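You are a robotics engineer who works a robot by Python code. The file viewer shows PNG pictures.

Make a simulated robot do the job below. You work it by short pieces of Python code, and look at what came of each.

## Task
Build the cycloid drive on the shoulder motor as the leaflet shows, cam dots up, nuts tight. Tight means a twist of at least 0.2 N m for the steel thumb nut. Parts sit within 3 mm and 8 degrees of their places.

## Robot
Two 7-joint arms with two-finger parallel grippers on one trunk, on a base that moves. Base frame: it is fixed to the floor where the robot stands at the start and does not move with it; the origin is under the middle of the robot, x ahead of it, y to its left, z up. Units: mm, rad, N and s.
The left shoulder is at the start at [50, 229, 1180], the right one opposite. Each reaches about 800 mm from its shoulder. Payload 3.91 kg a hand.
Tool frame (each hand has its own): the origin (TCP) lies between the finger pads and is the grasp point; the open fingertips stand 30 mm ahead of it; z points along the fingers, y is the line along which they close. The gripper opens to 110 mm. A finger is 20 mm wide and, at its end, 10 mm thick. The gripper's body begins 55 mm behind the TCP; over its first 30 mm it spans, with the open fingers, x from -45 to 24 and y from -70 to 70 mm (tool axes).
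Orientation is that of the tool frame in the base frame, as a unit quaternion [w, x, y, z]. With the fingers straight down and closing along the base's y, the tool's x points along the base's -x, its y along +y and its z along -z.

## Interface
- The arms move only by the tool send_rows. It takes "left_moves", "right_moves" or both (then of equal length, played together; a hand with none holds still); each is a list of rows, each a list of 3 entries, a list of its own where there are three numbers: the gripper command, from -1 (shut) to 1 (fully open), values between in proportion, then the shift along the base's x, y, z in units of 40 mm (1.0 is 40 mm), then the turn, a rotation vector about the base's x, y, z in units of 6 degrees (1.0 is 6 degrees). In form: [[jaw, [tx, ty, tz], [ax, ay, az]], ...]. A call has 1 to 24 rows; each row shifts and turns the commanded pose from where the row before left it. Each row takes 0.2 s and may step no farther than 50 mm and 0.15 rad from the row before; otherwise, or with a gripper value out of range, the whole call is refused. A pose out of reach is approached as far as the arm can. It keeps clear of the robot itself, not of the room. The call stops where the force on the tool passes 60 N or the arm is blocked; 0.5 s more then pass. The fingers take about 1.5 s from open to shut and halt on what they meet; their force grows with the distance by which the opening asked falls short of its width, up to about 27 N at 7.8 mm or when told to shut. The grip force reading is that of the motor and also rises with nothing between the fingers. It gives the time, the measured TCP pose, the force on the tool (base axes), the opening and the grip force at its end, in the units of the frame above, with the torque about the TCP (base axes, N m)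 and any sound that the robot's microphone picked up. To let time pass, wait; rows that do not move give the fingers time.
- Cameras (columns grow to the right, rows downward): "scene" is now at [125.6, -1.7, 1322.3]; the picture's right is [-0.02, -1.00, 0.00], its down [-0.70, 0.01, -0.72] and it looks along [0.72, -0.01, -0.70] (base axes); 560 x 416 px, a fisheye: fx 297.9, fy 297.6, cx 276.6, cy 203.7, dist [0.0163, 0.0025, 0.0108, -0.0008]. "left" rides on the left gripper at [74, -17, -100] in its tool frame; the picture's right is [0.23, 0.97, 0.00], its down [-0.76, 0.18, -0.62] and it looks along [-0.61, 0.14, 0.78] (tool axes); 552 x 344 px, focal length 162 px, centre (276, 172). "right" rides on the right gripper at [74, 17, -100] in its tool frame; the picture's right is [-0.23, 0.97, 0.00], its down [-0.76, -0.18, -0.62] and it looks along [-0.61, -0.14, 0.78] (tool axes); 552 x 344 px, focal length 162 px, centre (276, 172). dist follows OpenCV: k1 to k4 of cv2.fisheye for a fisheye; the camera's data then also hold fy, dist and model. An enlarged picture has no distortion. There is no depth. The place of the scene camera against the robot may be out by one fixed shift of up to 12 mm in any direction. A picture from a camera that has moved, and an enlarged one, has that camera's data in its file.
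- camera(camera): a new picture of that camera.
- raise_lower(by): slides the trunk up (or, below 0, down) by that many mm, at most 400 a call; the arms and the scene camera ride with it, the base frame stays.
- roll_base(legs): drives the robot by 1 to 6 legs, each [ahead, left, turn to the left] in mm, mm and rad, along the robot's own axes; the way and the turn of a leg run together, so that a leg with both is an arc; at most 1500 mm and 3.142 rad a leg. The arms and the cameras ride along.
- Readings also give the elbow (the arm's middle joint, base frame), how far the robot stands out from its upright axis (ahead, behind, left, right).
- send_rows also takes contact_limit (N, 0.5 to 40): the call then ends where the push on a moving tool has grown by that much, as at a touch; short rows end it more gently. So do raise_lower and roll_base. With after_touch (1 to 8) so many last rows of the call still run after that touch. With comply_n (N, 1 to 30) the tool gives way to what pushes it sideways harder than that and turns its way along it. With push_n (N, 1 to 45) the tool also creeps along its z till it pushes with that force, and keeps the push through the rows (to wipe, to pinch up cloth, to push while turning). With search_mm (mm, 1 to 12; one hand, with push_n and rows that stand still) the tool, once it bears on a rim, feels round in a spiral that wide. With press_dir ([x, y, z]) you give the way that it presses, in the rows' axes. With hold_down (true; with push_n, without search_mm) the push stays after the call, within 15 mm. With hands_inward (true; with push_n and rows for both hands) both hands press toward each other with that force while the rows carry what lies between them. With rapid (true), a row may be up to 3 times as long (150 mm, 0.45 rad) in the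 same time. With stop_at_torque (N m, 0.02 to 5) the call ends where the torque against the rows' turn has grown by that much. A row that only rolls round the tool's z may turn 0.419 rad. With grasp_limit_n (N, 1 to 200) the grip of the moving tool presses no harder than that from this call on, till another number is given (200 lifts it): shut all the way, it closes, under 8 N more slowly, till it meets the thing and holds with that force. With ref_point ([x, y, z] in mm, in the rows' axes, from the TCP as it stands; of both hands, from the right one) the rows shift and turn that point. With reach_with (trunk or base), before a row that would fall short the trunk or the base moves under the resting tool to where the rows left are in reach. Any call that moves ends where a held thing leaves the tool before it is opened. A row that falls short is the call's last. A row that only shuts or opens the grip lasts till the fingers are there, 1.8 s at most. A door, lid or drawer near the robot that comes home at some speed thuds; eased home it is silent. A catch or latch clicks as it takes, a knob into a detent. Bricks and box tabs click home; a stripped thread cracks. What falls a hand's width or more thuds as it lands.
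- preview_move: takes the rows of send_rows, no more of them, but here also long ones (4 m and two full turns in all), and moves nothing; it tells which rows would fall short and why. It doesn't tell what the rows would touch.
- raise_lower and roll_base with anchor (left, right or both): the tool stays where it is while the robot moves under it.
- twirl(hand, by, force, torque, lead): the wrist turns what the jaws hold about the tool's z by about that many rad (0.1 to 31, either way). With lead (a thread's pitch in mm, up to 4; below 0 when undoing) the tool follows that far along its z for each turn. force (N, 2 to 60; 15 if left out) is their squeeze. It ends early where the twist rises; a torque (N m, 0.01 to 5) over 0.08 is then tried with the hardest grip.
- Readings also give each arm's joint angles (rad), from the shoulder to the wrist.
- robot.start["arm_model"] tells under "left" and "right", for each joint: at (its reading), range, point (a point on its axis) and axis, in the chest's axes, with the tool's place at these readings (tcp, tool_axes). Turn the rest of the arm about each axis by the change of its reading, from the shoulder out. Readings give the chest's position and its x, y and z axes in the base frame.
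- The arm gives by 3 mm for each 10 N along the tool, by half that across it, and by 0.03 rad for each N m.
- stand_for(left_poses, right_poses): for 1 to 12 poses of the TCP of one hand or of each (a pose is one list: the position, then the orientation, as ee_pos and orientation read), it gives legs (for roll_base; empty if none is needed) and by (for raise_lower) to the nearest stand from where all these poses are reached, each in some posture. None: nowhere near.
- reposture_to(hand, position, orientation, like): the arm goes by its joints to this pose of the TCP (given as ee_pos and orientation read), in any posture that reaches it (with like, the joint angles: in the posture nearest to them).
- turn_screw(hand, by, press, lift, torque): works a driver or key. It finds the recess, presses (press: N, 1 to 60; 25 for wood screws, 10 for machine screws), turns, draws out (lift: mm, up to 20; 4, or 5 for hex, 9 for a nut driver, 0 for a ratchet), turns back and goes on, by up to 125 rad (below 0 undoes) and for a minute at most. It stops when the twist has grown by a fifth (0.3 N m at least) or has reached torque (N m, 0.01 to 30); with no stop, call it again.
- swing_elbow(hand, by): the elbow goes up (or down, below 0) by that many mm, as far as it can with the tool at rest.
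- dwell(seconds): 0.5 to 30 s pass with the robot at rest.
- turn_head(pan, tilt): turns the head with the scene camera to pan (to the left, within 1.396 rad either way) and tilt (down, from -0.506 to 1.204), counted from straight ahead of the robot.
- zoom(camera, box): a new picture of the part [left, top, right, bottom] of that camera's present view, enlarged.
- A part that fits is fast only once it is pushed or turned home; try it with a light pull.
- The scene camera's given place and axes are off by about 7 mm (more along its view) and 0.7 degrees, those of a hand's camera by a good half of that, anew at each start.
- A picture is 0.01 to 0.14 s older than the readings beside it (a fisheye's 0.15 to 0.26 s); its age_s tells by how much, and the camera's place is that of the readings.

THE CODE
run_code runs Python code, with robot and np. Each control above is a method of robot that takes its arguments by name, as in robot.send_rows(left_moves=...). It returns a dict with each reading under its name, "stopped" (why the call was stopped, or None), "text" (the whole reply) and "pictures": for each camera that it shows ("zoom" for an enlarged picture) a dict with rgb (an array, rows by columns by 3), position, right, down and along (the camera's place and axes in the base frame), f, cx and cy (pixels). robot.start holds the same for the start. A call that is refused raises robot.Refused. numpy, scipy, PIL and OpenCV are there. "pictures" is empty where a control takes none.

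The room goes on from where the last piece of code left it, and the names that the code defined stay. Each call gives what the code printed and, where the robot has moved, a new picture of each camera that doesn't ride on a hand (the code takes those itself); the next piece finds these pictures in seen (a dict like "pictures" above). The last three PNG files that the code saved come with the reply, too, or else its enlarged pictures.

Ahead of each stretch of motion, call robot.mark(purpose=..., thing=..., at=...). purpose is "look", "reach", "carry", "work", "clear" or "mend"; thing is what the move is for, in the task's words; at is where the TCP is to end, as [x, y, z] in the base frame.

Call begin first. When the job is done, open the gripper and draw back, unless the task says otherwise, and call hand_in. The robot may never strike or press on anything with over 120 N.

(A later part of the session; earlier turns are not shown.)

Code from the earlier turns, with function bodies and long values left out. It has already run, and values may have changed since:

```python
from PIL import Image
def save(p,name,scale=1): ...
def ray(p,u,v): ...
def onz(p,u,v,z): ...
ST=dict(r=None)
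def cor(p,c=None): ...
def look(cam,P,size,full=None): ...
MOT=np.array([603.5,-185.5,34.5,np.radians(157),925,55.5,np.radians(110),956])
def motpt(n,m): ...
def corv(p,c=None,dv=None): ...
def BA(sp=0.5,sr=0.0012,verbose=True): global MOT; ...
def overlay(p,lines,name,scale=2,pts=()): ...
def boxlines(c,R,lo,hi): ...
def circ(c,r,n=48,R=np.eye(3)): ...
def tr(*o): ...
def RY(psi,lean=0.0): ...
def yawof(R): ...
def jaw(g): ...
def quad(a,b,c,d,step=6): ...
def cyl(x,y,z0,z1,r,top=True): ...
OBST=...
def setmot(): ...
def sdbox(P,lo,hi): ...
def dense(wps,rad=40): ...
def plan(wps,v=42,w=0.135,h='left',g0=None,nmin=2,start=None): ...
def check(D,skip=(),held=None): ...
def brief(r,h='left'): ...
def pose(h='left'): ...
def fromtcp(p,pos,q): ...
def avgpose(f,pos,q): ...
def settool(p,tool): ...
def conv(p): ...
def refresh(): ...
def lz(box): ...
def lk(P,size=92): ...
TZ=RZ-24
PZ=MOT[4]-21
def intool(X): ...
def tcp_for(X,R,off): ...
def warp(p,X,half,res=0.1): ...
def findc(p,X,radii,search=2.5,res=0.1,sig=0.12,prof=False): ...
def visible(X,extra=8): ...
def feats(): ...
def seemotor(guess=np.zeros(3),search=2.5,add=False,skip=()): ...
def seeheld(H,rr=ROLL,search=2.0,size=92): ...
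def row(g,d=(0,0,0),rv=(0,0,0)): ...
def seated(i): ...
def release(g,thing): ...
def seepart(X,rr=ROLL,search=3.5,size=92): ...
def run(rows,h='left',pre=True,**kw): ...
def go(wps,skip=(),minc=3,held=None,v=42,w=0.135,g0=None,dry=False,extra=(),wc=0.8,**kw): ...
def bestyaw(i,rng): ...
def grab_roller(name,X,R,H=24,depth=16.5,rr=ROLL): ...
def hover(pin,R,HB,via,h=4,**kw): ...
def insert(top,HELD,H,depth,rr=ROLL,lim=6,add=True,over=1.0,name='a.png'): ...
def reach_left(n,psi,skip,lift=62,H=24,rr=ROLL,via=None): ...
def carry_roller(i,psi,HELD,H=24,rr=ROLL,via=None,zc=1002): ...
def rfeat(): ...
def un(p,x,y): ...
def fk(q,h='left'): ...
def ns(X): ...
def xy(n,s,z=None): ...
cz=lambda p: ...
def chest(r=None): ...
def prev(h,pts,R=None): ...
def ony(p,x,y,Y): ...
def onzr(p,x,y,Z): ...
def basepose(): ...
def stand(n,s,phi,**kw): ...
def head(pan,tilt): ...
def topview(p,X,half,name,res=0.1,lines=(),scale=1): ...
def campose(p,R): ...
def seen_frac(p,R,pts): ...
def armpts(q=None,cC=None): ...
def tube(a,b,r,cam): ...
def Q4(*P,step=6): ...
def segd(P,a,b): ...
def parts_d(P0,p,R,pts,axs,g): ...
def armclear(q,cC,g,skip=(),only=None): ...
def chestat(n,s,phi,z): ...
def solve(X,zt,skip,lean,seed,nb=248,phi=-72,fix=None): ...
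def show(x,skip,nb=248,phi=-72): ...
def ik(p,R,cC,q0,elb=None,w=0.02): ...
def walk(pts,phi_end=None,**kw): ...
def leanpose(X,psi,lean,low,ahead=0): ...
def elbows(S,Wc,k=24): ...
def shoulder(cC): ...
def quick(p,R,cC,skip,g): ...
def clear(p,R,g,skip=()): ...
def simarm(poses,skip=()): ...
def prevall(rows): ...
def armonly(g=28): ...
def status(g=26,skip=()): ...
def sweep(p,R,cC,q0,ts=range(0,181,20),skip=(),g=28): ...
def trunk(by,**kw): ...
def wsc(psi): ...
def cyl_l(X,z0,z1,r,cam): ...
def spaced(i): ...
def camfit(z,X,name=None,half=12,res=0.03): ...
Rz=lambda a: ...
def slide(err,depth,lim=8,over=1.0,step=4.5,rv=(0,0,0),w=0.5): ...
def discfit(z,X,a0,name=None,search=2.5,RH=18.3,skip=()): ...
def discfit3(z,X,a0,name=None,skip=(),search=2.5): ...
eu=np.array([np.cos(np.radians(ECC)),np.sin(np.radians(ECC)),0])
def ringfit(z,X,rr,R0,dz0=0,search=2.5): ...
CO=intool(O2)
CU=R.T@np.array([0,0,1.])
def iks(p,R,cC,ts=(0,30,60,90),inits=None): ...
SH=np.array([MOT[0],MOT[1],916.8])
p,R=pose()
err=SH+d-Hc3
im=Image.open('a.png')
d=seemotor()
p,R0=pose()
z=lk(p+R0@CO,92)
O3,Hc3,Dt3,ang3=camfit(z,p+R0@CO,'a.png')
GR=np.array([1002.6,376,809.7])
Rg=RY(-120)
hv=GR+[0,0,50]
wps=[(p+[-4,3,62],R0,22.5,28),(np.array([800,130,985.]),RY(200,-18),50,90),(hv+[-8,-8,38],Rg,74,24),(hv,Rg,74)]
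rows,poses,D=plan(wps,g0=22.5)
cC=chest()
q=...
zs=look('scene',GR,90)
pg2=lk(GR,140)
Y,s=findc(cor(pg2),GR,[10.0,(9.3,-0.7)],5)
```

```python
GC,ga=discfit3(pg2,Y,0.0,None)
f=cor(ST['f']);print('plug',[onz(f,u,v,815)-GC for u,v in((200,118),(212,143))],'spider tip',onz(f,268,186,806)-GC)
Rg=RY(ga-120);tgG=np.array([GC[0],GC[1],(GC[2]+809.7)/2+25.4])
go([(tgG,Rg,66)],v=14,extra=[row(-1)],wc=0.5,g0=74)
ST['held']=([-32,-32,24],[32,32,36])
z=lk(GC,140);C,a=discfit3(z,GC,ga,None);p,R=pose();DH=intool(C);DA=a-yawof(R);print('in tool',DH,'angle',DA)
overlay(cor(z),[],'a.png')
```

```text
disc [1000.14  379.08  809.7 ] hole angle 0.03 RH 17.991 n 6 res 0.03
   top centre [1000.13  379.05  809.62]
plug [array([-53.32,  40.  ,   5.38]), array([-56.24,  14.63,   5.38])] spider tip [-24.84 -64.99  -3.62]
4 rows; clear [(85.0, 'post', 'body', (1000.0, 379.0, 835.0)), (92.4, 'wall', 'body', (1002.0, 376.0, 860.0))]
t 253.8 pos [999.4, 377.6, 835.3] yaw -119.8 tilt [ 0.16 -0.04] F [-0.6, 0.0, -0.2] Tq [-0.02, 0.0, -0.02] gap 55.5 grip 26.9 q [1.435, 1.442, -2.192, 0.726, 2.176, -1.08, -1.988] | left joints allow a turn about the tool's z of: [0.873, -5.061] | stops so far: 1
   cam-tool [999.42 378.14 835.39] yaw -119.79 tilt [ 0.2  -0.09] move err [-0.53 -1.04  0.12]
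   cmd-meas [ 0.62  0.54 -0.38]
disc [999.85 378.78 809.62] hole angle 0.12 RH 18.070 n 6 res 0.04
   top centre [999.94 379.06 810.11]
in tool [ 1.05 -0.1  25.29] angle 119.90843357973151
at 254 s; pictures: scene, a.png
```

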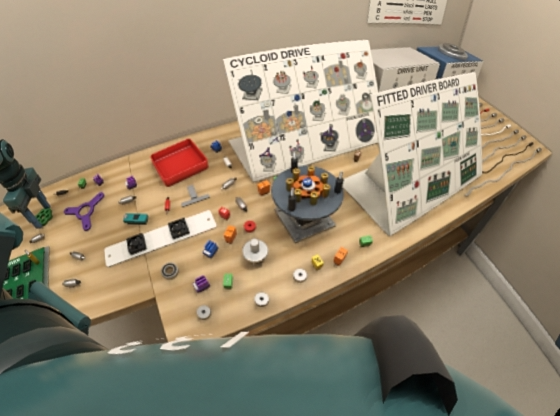

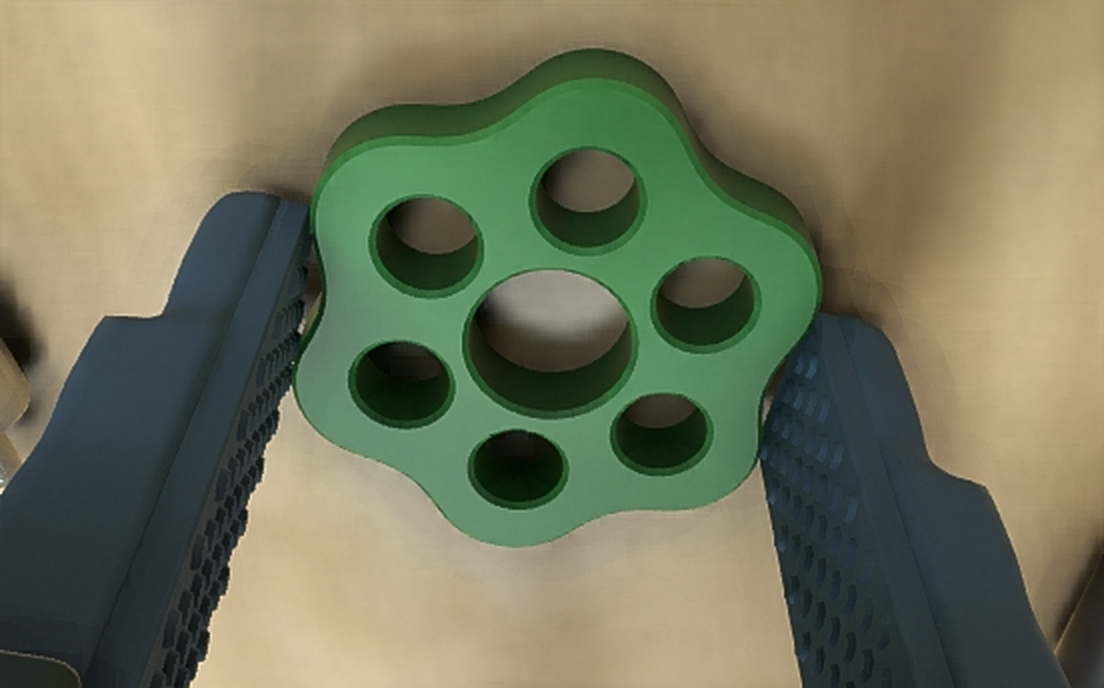

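```python
p,R0=pose();GT=np.array([MOT[0],MOT[1],916.7])-2.5*eu;HA=20.3
Rp=RY(HA-DA);DB=DH+[0,0,10]
tg=tcp_for(GT+[0,0,4],Rp,DB);print(tg,yawof(Rp))
wps=[(p+[-4,-4,60],R0,0,40),(np.array([780,70,1000.]),RY(-108),0,90),(tg+[4,6,44],Rp,0,26),(tg+[0,0,12],Rp,0,8),(tg,Rp,0)]
go(wps,held=56,v=38,dry=True)
print(clear(tg-[0,0,8.5],Rp,63))
robot.mark(purpose='carry',thing='green cycloid disc',at=[float(x) for x in tg-[0,0,9]])
go(wps,held=56,v=38)
hb=ST['held'];ST['held']=None;SK=('R3','R4','R5','R6','T1','T2');d=seemotor(skip=SK);ST['held']=hb;p,R=pose()
z=lk(p+R@DH,160);C,a=discfit3(z,p+R@DH,yawof(R)+DA,None);err=GT+d-(C-[0,0,10]);print('in tool',intool(C),'err',err,'angle err',(HA-a+30)%60-30)
overlay(cor(z),[circ(motpt('P%d'%i,MOT)+d+[0,0,2.7],7) for i in range(7)],'a.png')
zs=look('scene',SH,70);save(zs,'b.png')
```

```text
[ 609.98 -186.72  955.99] -99.60843357973151
22 rows; clear [(9.2, 'roll0', 'tip', (610.0, -187.0, 956.0)), (9.2, 'roll3', 'tip', (610.0, -187.0, 956.0)), (11.5, 'roll4', 'tip', (610.0, -187.0, 956.0)), (14.1, 'sp1', 'tip', (610.0, -187.0, 959.0))]
every row is in reach
[(0.7, 'roll0', 'tip'), (0.7, 'roll3', 'tip'), (7.2, 'roll4', 'tip')]
22 rows; clear [(9.2, 'roll0', 'tip', (610.0, -187.0, 956.0)), (9.2, 'roll3', 'tip', (610.0, -187.0, 956.0)), (11.5, 'roll4', 'tip', (610.0, -187.0, 956.0)), (14.1, 'sp1', 'tip', (610.0, -187.0, 959.0))]
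t 258.7 pos [612.3, -186.0, 954.5] yaw -99.4 tilt [-0.01 -0.16] F [0.0, 0.2, 0.3] Tq [0.0, -0.01, 0.03] gap 55.5 grip 27.2 q [1.637, 0.469, -1.765, 1.482, 1.644, -1.412, 0.236] | left joints allow a turn about the tool's z of: [3.142, -2.793] | stops so far: 1
   cam-tool [ 612.1  -186.11  954.96] yaw -99.42 tilt [ 0.01 -0.2 ] move err [ 2.62  1.04 -1.33]
   cmd-meas [-1.4  -0.35  0.67]
motor offset [-0.09 -0.34  0.09] yaw -0.01 {'R1': 0.15, 'R2': 0.04, 'T0': 0.06}
disc [ 612.15 -185.24  929.67] hole angle 20.55 RH 18.003 n 6 res 0.07
   top centre [ 612.15 -185.23  929.69]
in tool [ 0.96 -0.12 25.26] err [-2.18 -0.78 -2.9 ] angle err -0.25131093008072725
at 259 s; pictures: scene, a.png, b.png
```

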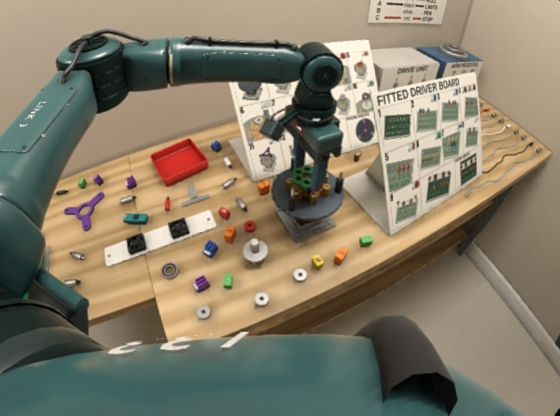

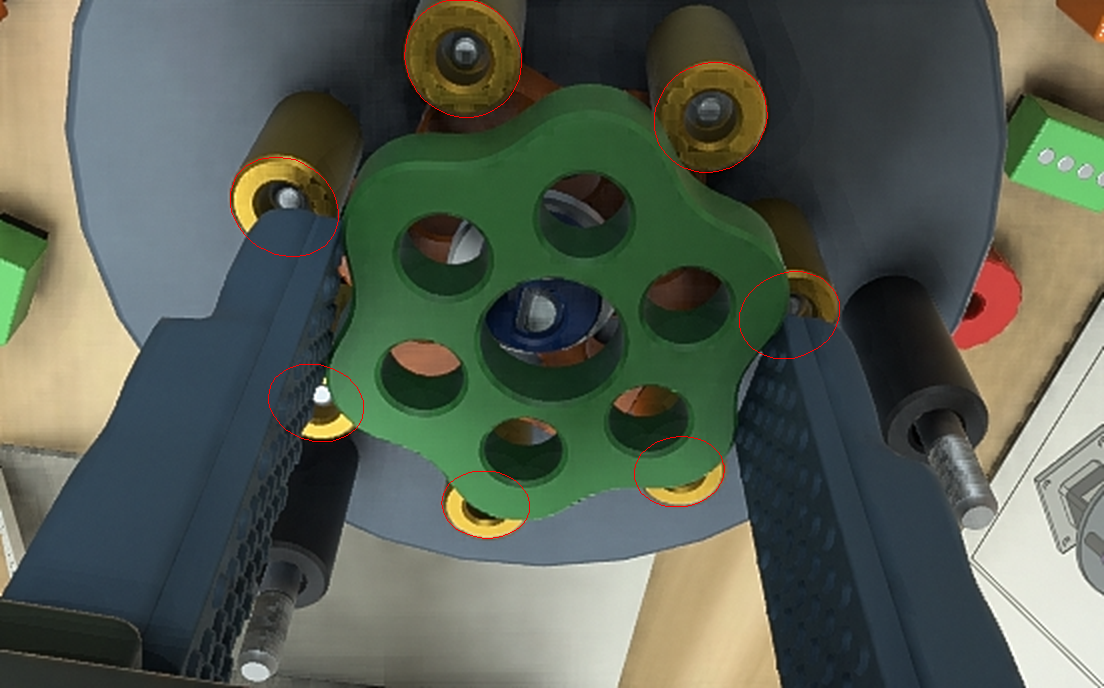

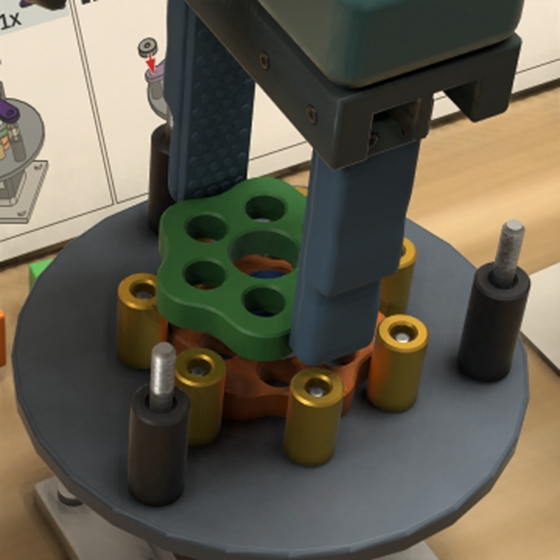

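```python
r=slide(err,4.9,lim=6,over=0.0,step=2.5,w=0.4,rv=(0,0,-0.2))
ST['held']=None;d=seemotor(skip=SK);ST['held']=hb;p,R=pose()
z=lk(p+R@DH,160);C,a=discfit3(z,p+R@DH,yawof(R)+DA,None);print('in tool',intool(C),'err',GT+d-(C-[0,0,10]),'angle err',(HA-a+30)%60-30)
overlay(cor(z),[],'a.png')
zs=look('scene',SH,70);save(zs,'b.png')
```

```text
applied [-1.62 -0.64 -3.17]
t 260.1 pos [609.4, -187.3, 946.2] yaw -100.0 tilt [-0.09 -0.07] F [0.1, 0.0, 0.0] Tq [0.01, 0.04, -0.02] gap 55.5 grip 26.4 q [1.623, 0.461, -1.766, 1.48, 1.634, -1.401, 0.232] | left joints allow a turn about the tool's z of: [3.142, -2.793] | stops so far: 1
   cam-tool [ 609.16 -187.12  947.01] yaw -99.99 tilt [-0.07 -0.12] move err [-1.33 -0.37  0.11]
   cmd-meas [-0.05  0.01  0.39]
motor offset [-0.46 -0.53 -0.39] yaw -0.04 {'R1': 0.15, 'R2': 0.03, 'T0': 0.07}
disc [ 609.17 -186.23  921.72] hole angle 20.04 RH 17.995 n 6 res 0.07
   top centre [ 609.17 -186.26  921.69]
in tool [ 0.91 -0.11 25.32] err [0.43 0.06 4.63] angle err 0.2594007876469
at 260 s; pictures: scene, a.png, b.png
```

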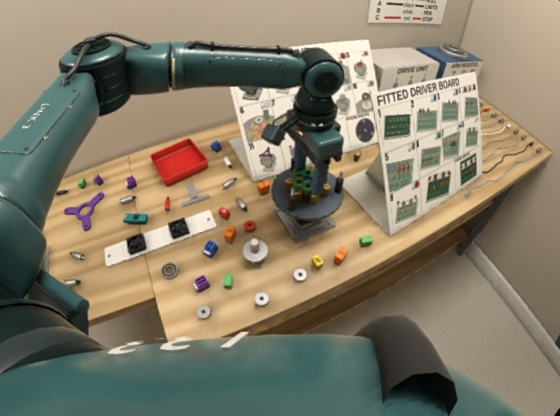

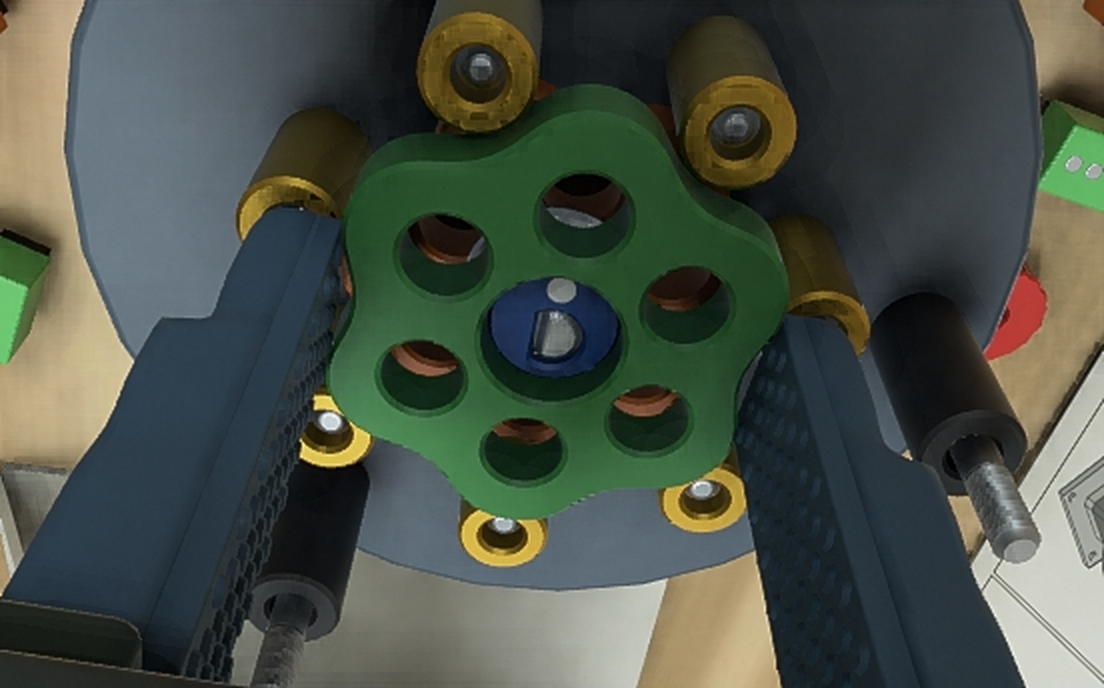

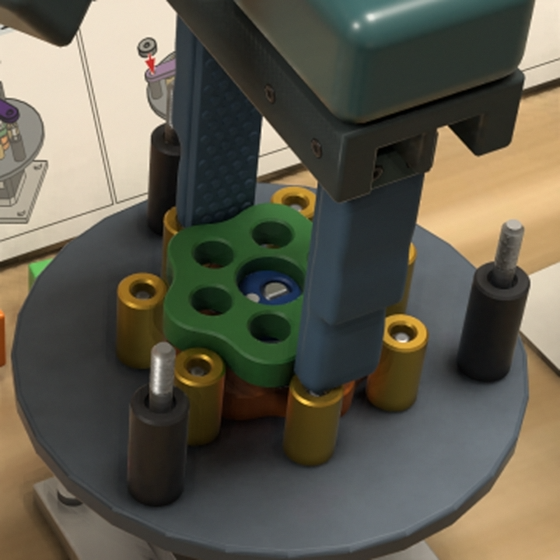

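```python
r=release(62,'green cycloid disc')
d=seemotor();X=GT+d
z=lk(X,150);overlay(cor(z),[circ(X,10)],'a.png')
C,a=discfit3(z,X,20.3,None);print('top vs roller top',C[2]-X[2],'off',C-X);GA=a
FL=np.array([596,-42,830.]);BE=np.array([655,118,806.])
pf1=look('scene',FL,45);save(pf1,'b.png')
pe1=look('scene',BE,40);save(pe1,'c.png')
```

```text
t 260.8 pos [609.4, -187.2, 946.2] yaw -100.0 tilt [-0.09 -0.07] F [-0.6, -0.4, 0.2] Tq [0.0, 0.03, -0.01] gap 62.3 grip 0.2 q [1.623, 0.463, -1.766, 1.48, 1.634, -1.401, 0.232] | left_mean force: [0.01, 0.1, 0.44] | left joints allow a turn about the tool's z of: [3.142, -2.793] | stops so far: 1
   cam-tool [ 609.22 -187.06  947.01] yaw -99.98 tilt [-0.07 -0.12] move err [0.06 0.05 0.  ]
   cmd-meas [-0.08 -0.03  0.27]
motor offset [-0.4  -0.34 -0.05] yaw 0.00 {'R1': 0.16, 'R2': 0.08, 'R4': 0.28, 'R5': 0.08, 'R6': 0.46, 'T0': 0.12, 'T1': 0.04}
disc [ 609.32 -185.87  916.65] hole angle 20.10 RH 17.896 n 6 res 0.05
   top centre [ 609.33 -186.32  915.9 ]
top vs roller top -0.7467678101995716 off [-0.33 -0.31 -0.75]
at 261 s; pictures: scene, a.png, b.png, c.png
```

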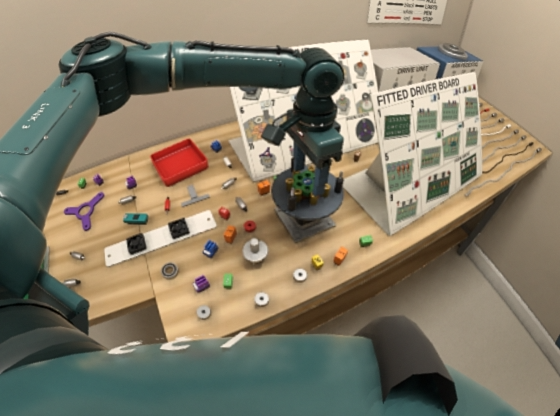

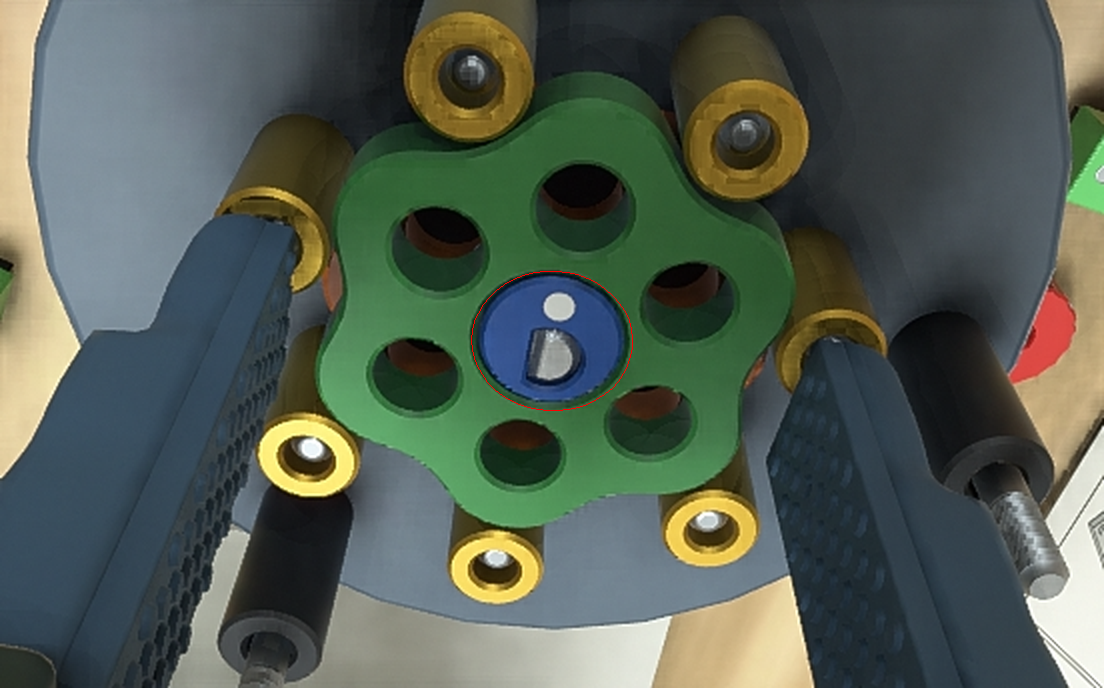

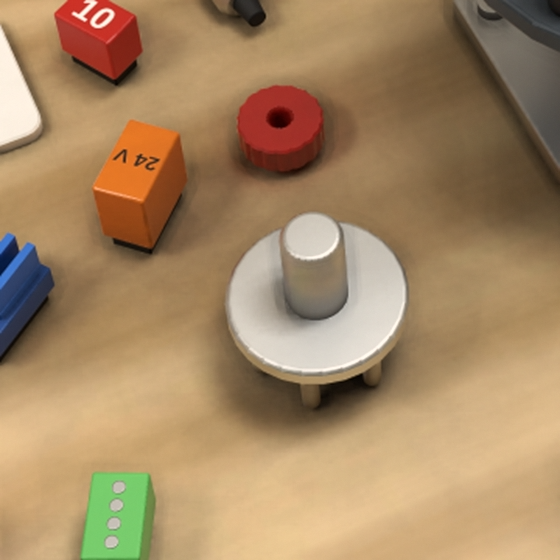

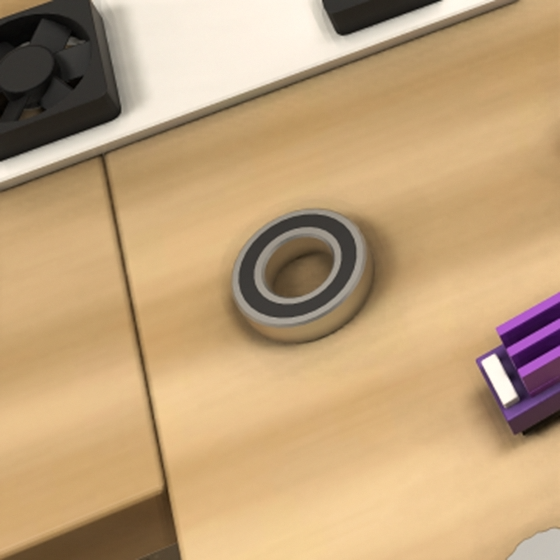

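```python
OBST['gdisc']=cyl(GT[0],GT[1],PZ+23,PZ+24,31)
c=cor(pf1);print(c['rgb'].shape)
A=onz(c,311,400,TZ+2);B=onz(c,373,378,TZ+2);print(A,B,np.linalg.norm(A-B))
m=(A+B)/2;u=(B-A)/np.linalg.norm(B-A);nrm=np.array([-u[1],u[0],0]);Cc=m+nrm*15.6;print('centre',Cc,'pin angles',[np.degrees(np.arctan2(*(P-Cc)[1::-1])) for P in(A,B)])
def zat(c,u,v,X):
    o,d=ray(c,u,v);t=((X-o)[:2]@d[:2])/(d[:2]@d[:2]);return o+t*d
print('disc top',zat(c,317,296,Cc),'stub top',zat(c,312,236,Cc))
Z1=zat(c,317,296,Cc);Z2=zat(c,312,236,Cc)
overlay(c,[circ(Z1,24),circ(Z1-[0,0,5],24),circ(Z2,8.5)]+[np.array([Cc+18*np.array([np.cos(t),np.sin(t),0])+[0,0,h] for h in(-2,20)]) for t in np.arctan2(*(A-Cc)[1::-1])+np.arange(6)*np.pi/3],'a.png')
```

```text
(560, 560, 3)
[574.22 -35.47 801.68] [570.08 -53.11 801.68] 18.123071437451248
centre [587.34 -47.85 801.68] pin angles [np.float64(136.6489207220529), np.float64(-163.04924100170516)]
disc top [587.51 -47.52 826.24] stub top [587.37 -47.79 855.16]
at 261 s; pictures: a.png
```

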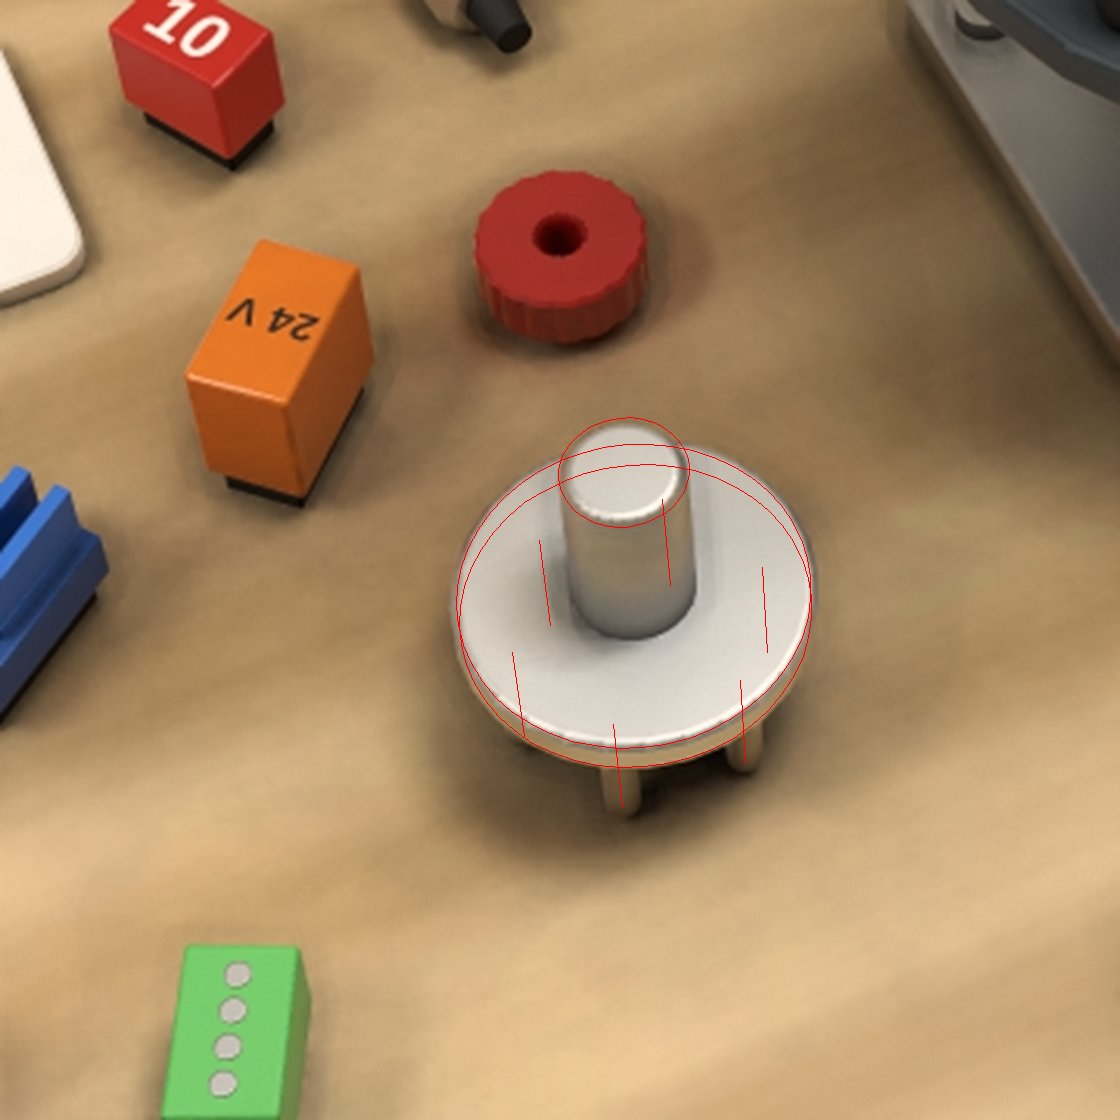

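```python
FT=np.array([587.4,-47.8,855.0]);p,R0=pose();Rf=RY(-100);hv=FT+[0,0,48]
wps=[(p+[0,2,48],R0,62,26),(np.array([590,-62,988.]),Rf,42,45),(hv,Rf,36)]
robot.mark(purpose='reach',thing='output flange',at=[float(x) for x in FT+[0,0,9]])
go(wps,g0=62,minc=-0.5,v=34)
pf2=lk(FT-[0,0,25],130)
Y,s=findc(cor(pf2),FT,[7.3],4,prof=True);print(Y,s)
Y2,s=findc(cor(pf2),FT-[0,0,29],[24.0],4,prof=True);print(Y2,s)
overlay(cor(pf2),[circ(Y,7.3),circ(Y2,24)],'a.png')
```

```text
9 rows; clear [(0.4, 'gdisc', 'tip', (609.0, -187.0, 947.0)), (0.4, 'roll3', 'tip', (609.0, -187.0, 947.0)), (0.5, 'roll0', 'tip', (609.0, -187.0, 947.0)), (12.2, 'sp1', 'tip', (609.0, -187.0, 960.0))]
t 263.1 pos [587.8, -48.2, 904.2] yaw -100.0 tilt [ 0.16 -0.01] F [0.1, 0.2, -0.2] Tq [0.04, 0.01, 0.01] gap 40.1 grip 0.3 q [1.578, 0.808, -1.864, 2.054, 1.436, -1.314, 0.489] | left joints allow a turn about the tool's z of: [3.491, -2.443] | stops so far: 1
   cam-tool [588.22 -48.09 904.43] yaw -99.97 tilt [0.1  0.01] move err [ 0.75 -0.32  1.65]
   cmd-meas [-0.58  0.2  -0.96]
  peaks [(6.35, 0.16), (6.95, 0.19), (7.35, 0.29), (7.75, 0.23), (7.9, 0.25)]
[589.62 -48.82 855.  ] 0.2854023288964474
  peaks [(8.1, 0.12), (8.65, 0.25), (24.0, 0.34), (24.4, 0.25), (24.65, 0.22)]
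[589.02 -49.18 826.  ] 0.3422198639949526
at 263 s; pictures: scene, a.png
```

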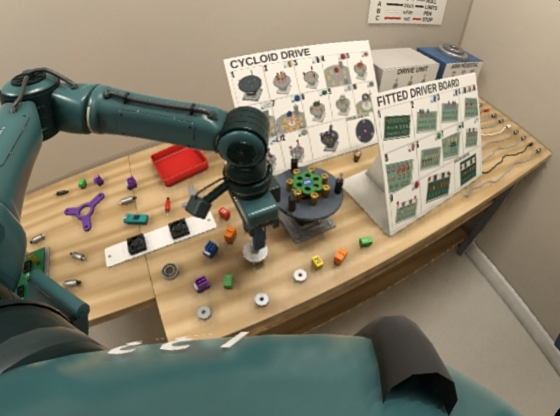

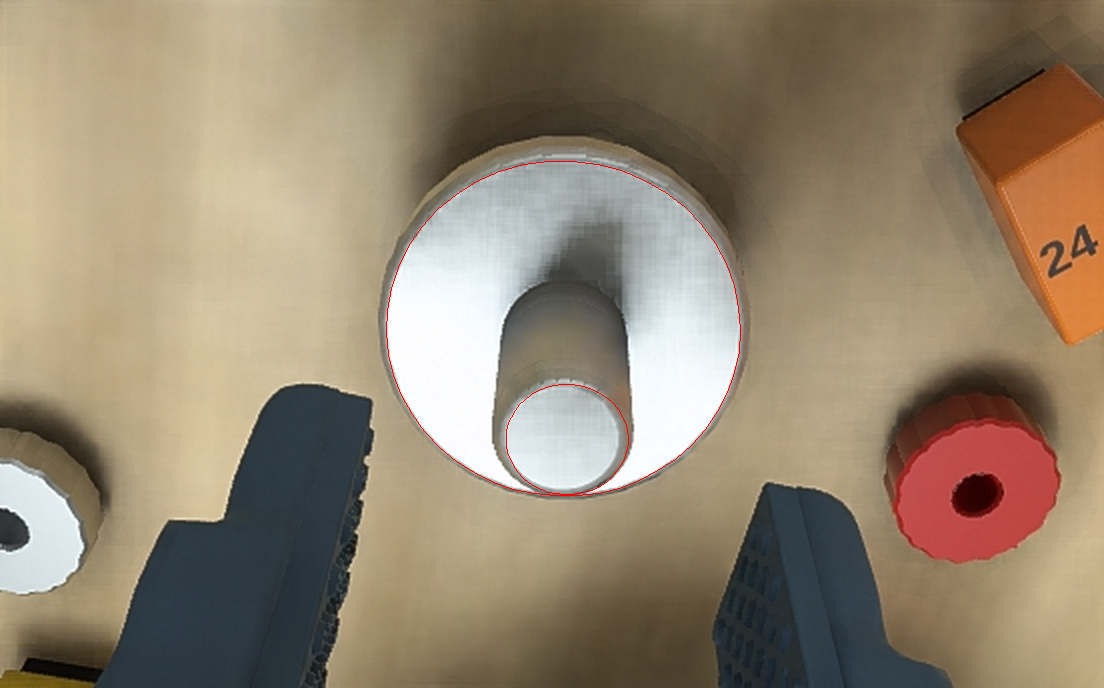

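```python
FC=np.array([Y2[0],Y2[1],826.0])
go([(FC+[0,0,37],Rf,27)],v=18,extra=[row(-1)],wc=0.5,g0=38)
ST['held']=([-25,-25,8],[25,25,64])
z=lk(FC,130);Y,Y3=ringfit(z,FC,[24.0],24.0,0);FH=intool(Y);print('disc top in tool',FH,intool(Y3))
p,R=pose();overlay(cor(z),[circ(Y,24)],'a.png')
pf3=look('scene',FC-[0,0,15],40);save(pf3,'b.png')
```

```text
4 rows; clear [(29.6, 'plate', 'body', (589.0, -49.0, 863.0)), (29.9, 'sp0', 'body', (589.0, -49.0, 863.0)), (34.6, 'T0', 'body', (589.0, -49.0, 863.0))]
t 265.0 pos [588.1, -47.8, 862.3] yaw -100.1 tilt [0. 0.] F [0.1, 0.3, -0.3] Tq [0.01, -0.04, 0.04] gap 15.6 grip 26.8 q [1.515, 0.778, -1.923, 2.007, 1.36, -1.236, 0.494] | left joints allow a turn about the tool's z of: [3.491, -2.443] | stops so far: 1
   cam-tool [587.81 -47.53 863.37] yaw -100.04 tilt [0.   0.02] move err [-1.5   1.75 -0.11]
   cmd-meas [ 0.65 -1.08 -0.6 ]
ring [588.06 -47.74 826.  ] score 0.20 dz by size 0.42 [0.11 0.17 0.18 0.18 0.2  0.2  0.2  0.21 0.2  0.19 0.2  0.17 0.17]
disc top in tool [-0.17  0.29 37.37] [ 0.07  0.24 36.95]
at 265 s; pictures: scene, a.png, b.png
```

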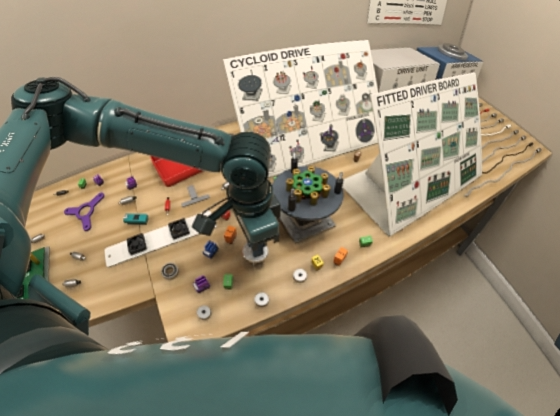

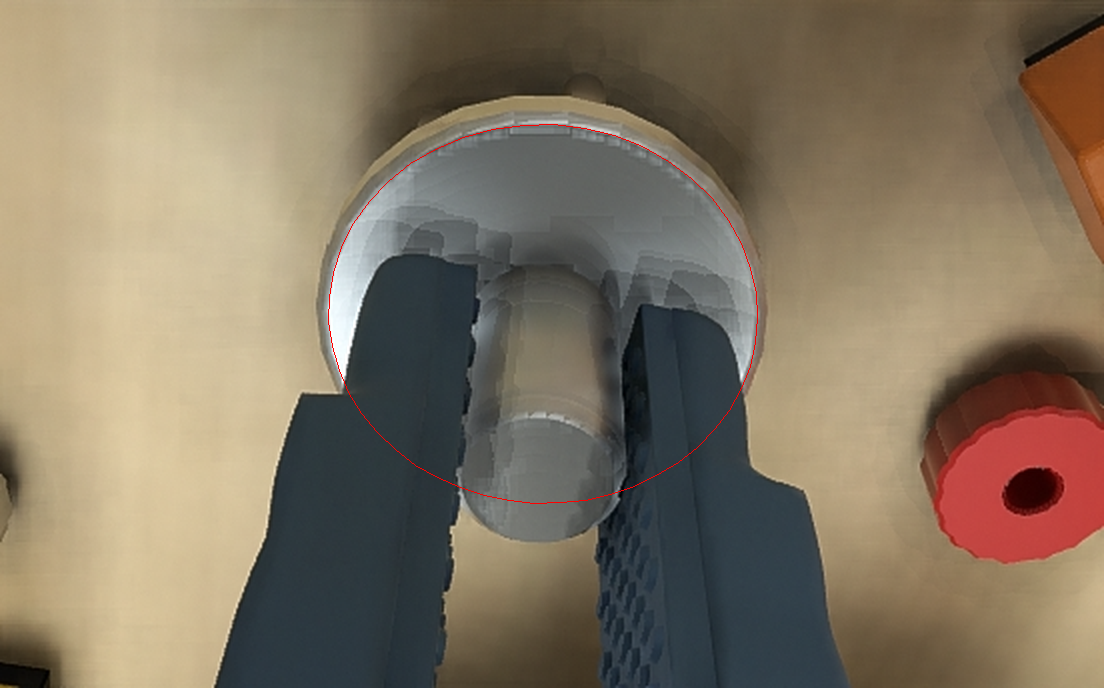

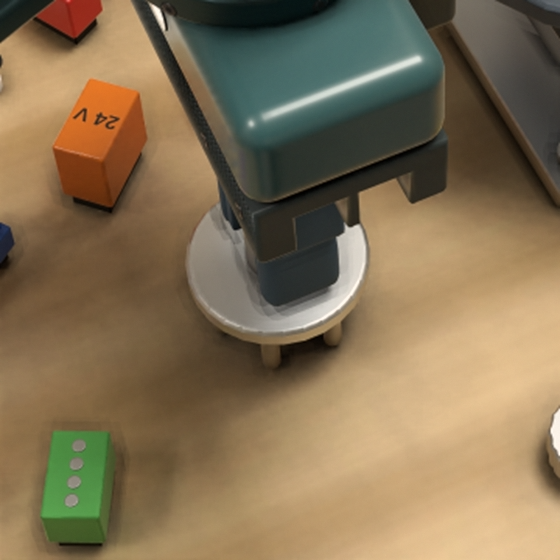

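```python
Pn_=onz(cor(z),586/2,91/2,TZ+2.7);v=Pn_-Y;print('pin r',np.hypot(*v[:2]),'angle',np.degrees(np.arctan2(v[1],v[0])))
c=cor(pf3);A=onz(c,271.5,359,TZ+2.7);B=onz(c,333,337.5,TZ+2.7);print(A,B,np.linalg.norm(A-B),'phase',(np.degrees(np.arctan2(*(B-A)[1::-1]))-120)%60)
z2=lk(Pn_,92);topview(z2,Pn_,8,'a.png',res=0.02,lines=[circ(Pn_,2.6)])
topview(pf3,(A+B)/2,18,'b.png',res=0.04,lines=[circ(A,2.6),circ(B,2.6)])
```

```text
pin r 19.343468795216932 angle 78.54032757799952
[573.6  -35.4  802.38] [569.4  -52.85 802.38] 17.94373950136113 phase 16.47414946600128
at 265 s; pictures: a.png, b.png
```

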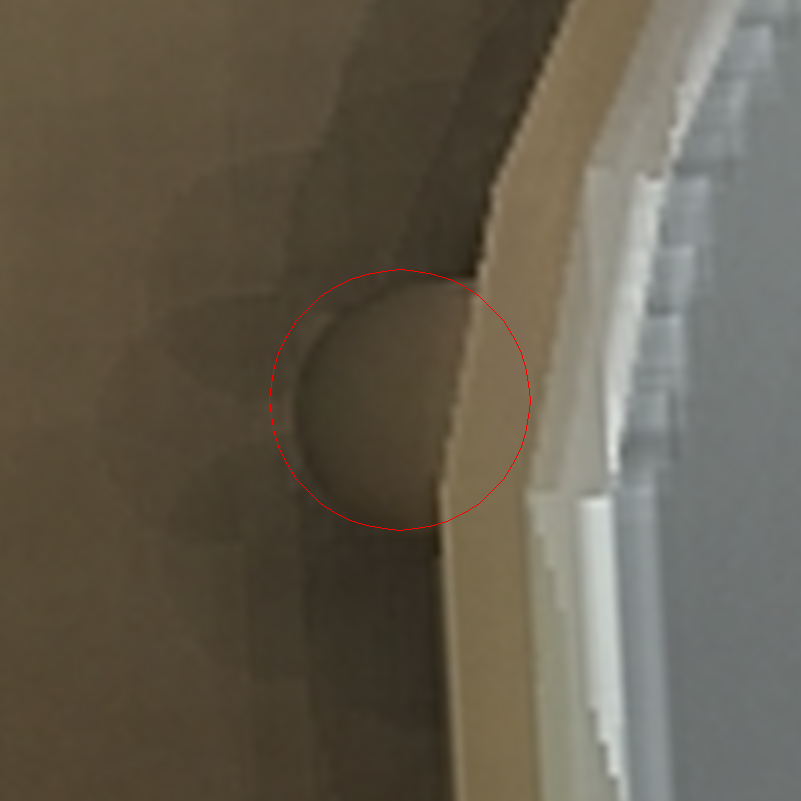

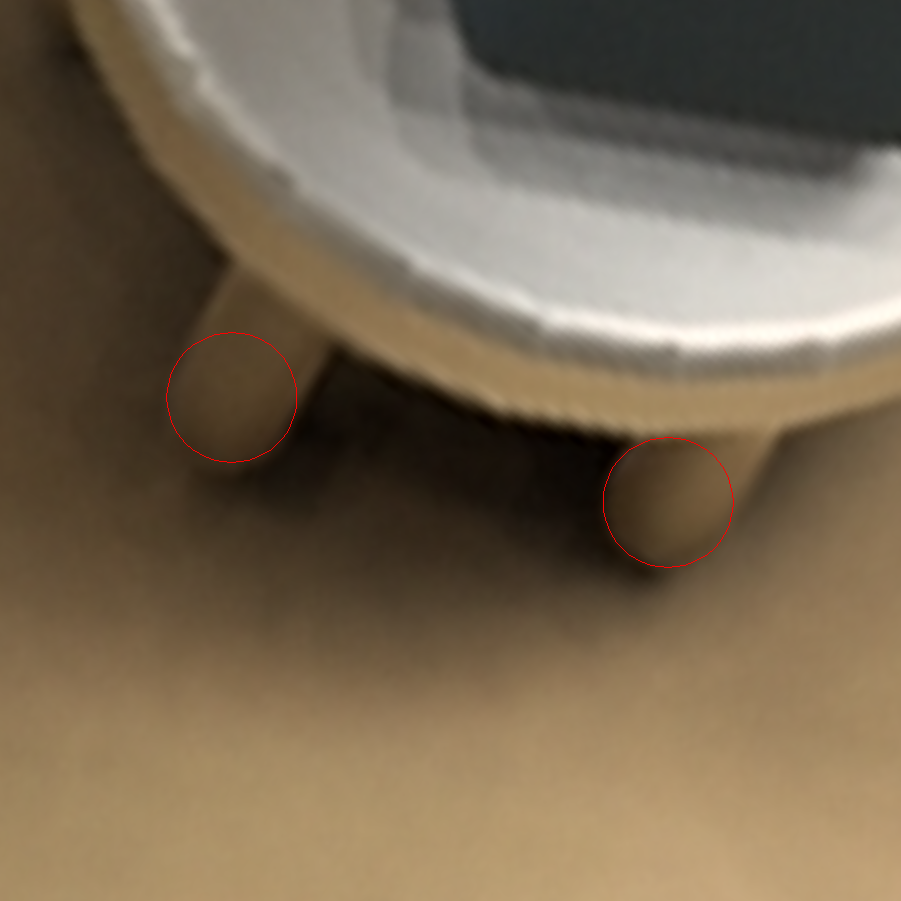

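```python
p,R0=pose();FH=np.array([0.0,0.26,37.2]);FB=FH+[0,0,26.3]
Rp=RY(yawof(R0)+2.6);tg=tcp_for(SH+[0,0,3.5],Rp,FB);print(tg)
wps=[(np.array([p[0]+2,p[1]-8,1024.]),R0,0,55),(tg+[0,0,42],Rp,0,30),(tg+[0,0,12],Rp,0,8),(tg,Rp,0)]
rows,poses,D=plan(wps,v=36);T0=motpt('T0',MOT)
print('min flange clearance to T0',min(max(np.hypot(*(q[:2]-T0[:2]))-28,q[2]-63.5-944.4) for q,_,_ in D))
robot.mark(purpose='carry',thing='output flange',at=[float(x) for x in tg-[0,0,25]])
go(wps,held=16,v=36)
ST['held']=([-22,-22,8],[22,22,43]);d=seemotor();p,R=pose()
z=lk(p+R@FH,150);Y,Y3=ringfit(z,p+R@FH,[24.0],24.0,0);print(intool(Y),intool(Y3));err=SH+d-(p+R@FB);print('err',err)
pins=lambda C,h:[circ(C+18*np.array([np.cos(t),np.sin(t),0])+[0,0,h],2.5) for t in np.radians(20.2+60*np.arange(6))]
overlay(cor(z),[circ(Y,24)]+pins(p+R@FB,2.5)+[(circ(GT+d+18*np.array([np.cos(t),np.sin(t),0]),6.2),(0,0,255)) for t in np.radians(20.2+60*np.arange(6))],'a.png')
zs=look('scene',SH+[0,0,10],50);overlay(cor(zs),[],'b.png')
```

```text
[ 609.38 -188.09  983.8 ]
min flange clearance to T0 15.254496867741182
11 rows; clear [(29.9, 'plate', 'body', (588.0, -48.0, 863.0)), (30.4, 'sp0', 'body', (588.0, -49.0, 874.0)), (34.3, 'T0', 'body', (589.0, -49.0, 885.0)), (36.5, 'shaft', 'tip', (609.0, -188.0, 984.0))]
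t 267.7 pos [609.5, -188.0, 983.3] yaw -97.1 tilt [ 0.24 -0.1 ] F [0.4, 0.0, 0.2] Tq [0.02, -0.03, 0.04] gap 15.6 grip 27.3 q [1.682, 0.463, -1.751, 1.482, 1.679, -1.45, 0.278] | left joints allow a turn about the tool's z of: [3.142, -2.793] | stops so far: 1
   cam-tool [ 609.13 -188.    984.06] yaw -97.10 tilt [ 0.24 -0.12] move err [ 0.27 -0.77 -0.21]
   cmd-meas [ 0.26 -0.22 -0.27]
motor offset [-0.57 -0.07  0.61] yaw 0.03 {'R0': 0.23, 'R1': 0.17, 'R2': 0.03, 'T0': 0.06, 'T1': 0.1, 'T2': 0.13}
ring [ 609.51 -188.19  946.87] score 0.21 dz by size 0.56 [0.17 0.18 0.18 0.2  0.21 0.21 0.21 0.21 0.2  0.21 0.2  0.18 0.21]
[-0.08  0.23 37.2 ] [ 0.23  0.17 36.64]
err [-0.59 -0.03 -3.16]
at 268 s; pictures: scene, a.png, b.png
```

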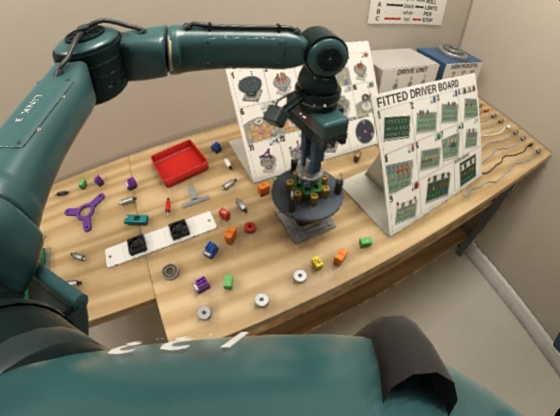

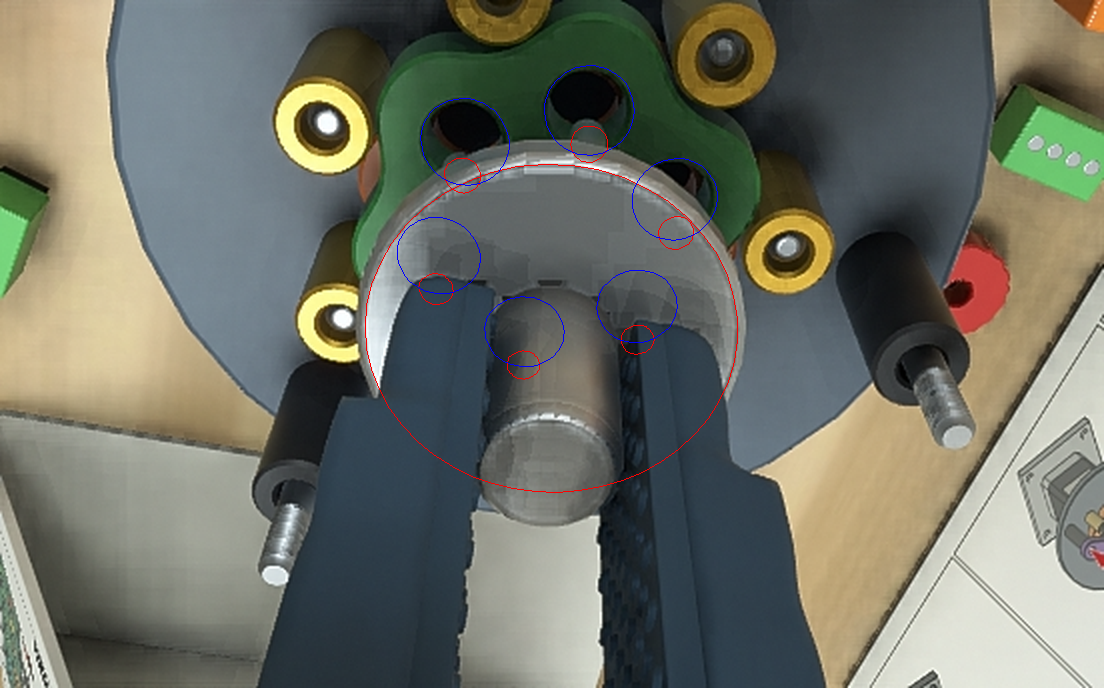

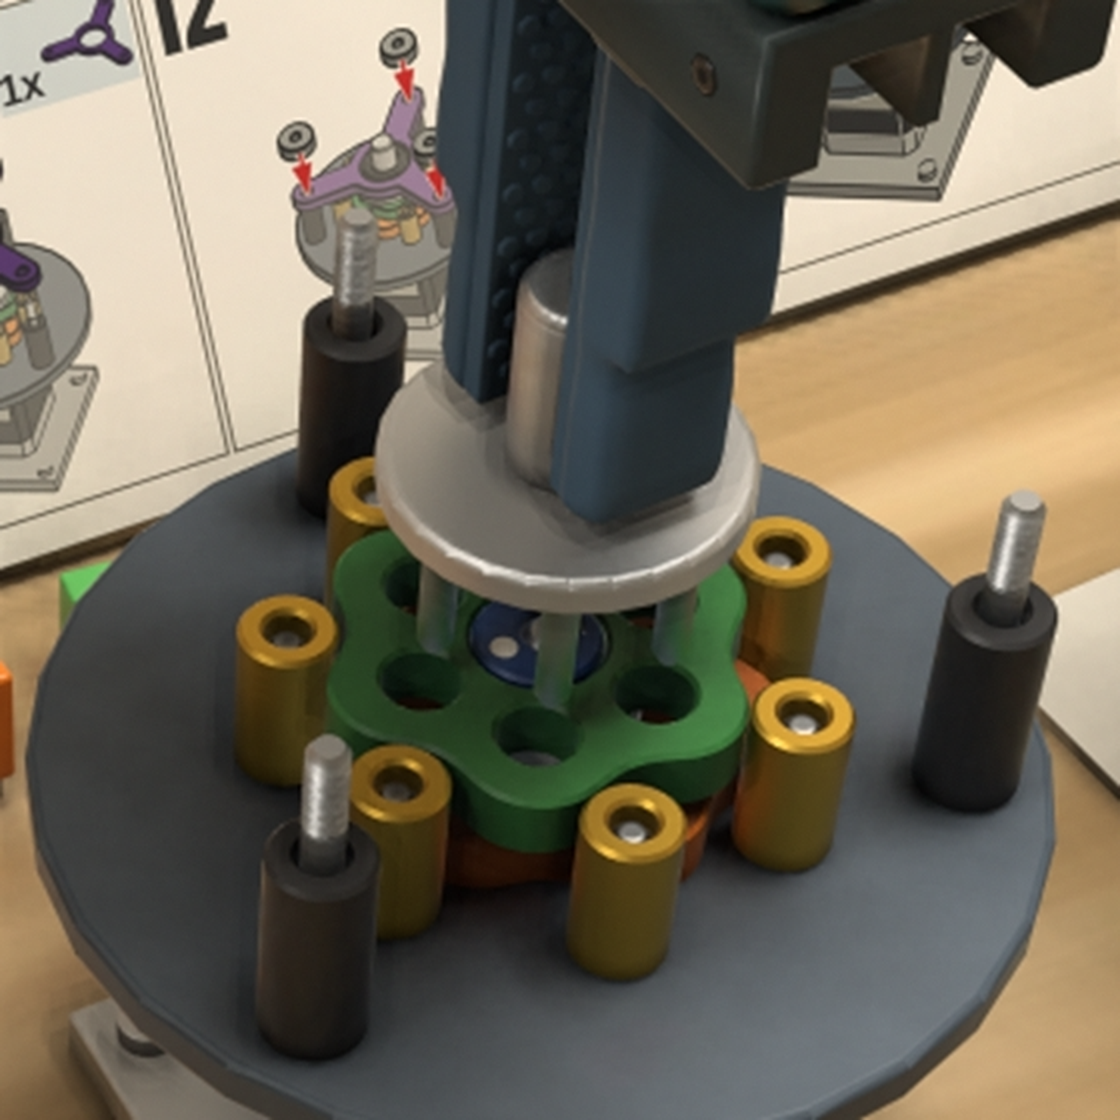

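```python
r=slide(err+[0,-0.2,0],21.3,lim=8,over=1.2,step=3.5,w=0.4)
d=seemotor();p,R=pose();print('flange top above roller tops',(p+R@FH)[2]-916.7-d[2],'off',SH+d-(p+R@FH))
z=lk(p+R@FH,150);overlay(cor(z),[circ(p+R@FH,24)],'a.png')
zs=look('scene',SH+[0,0,10],50);overlay(cor(zs),[],'b.png')
```

```text
applied [-0.69 -0.14 -3.05]
t 270.0 pos [609.4, -189.2, 958.3] yaw -97.1 tilt [ 0.24 -0.1 ] F [0.4, 0.2, -1.2] Tq [0.02, -0.03, 0.01] gap 15.6 grip 27.3 q [1.639, 0.454, -1.765, 1.475, 1.644, -1.414, 0.283] | left joints allow a turn about the tool's z of: [3.142, -2.793] | stops so far: 1
   cam-tool [ 609.53 -189.08  958.98] yaw -97.09 tilt [ 0.2  -0.14] move err [ 1.09 -0.94  0.47]
   cmd-meas [-0.58  0.5  -0.51]
motor offset [ 1.12 -0.1   0.18] yaw 0.04 {'R0': 0.27, 'R1': 0.14, 'R2': 0.06, 'R6': 0.4, 'T0': 0.08, 'T1': 0.1, 'T2': 0.1}
flange top above roller tops 4.904037452111827 off [ 0.84  0.98 -4.8 ]
at 270 s; pictures: scene, a.png, b.png
```

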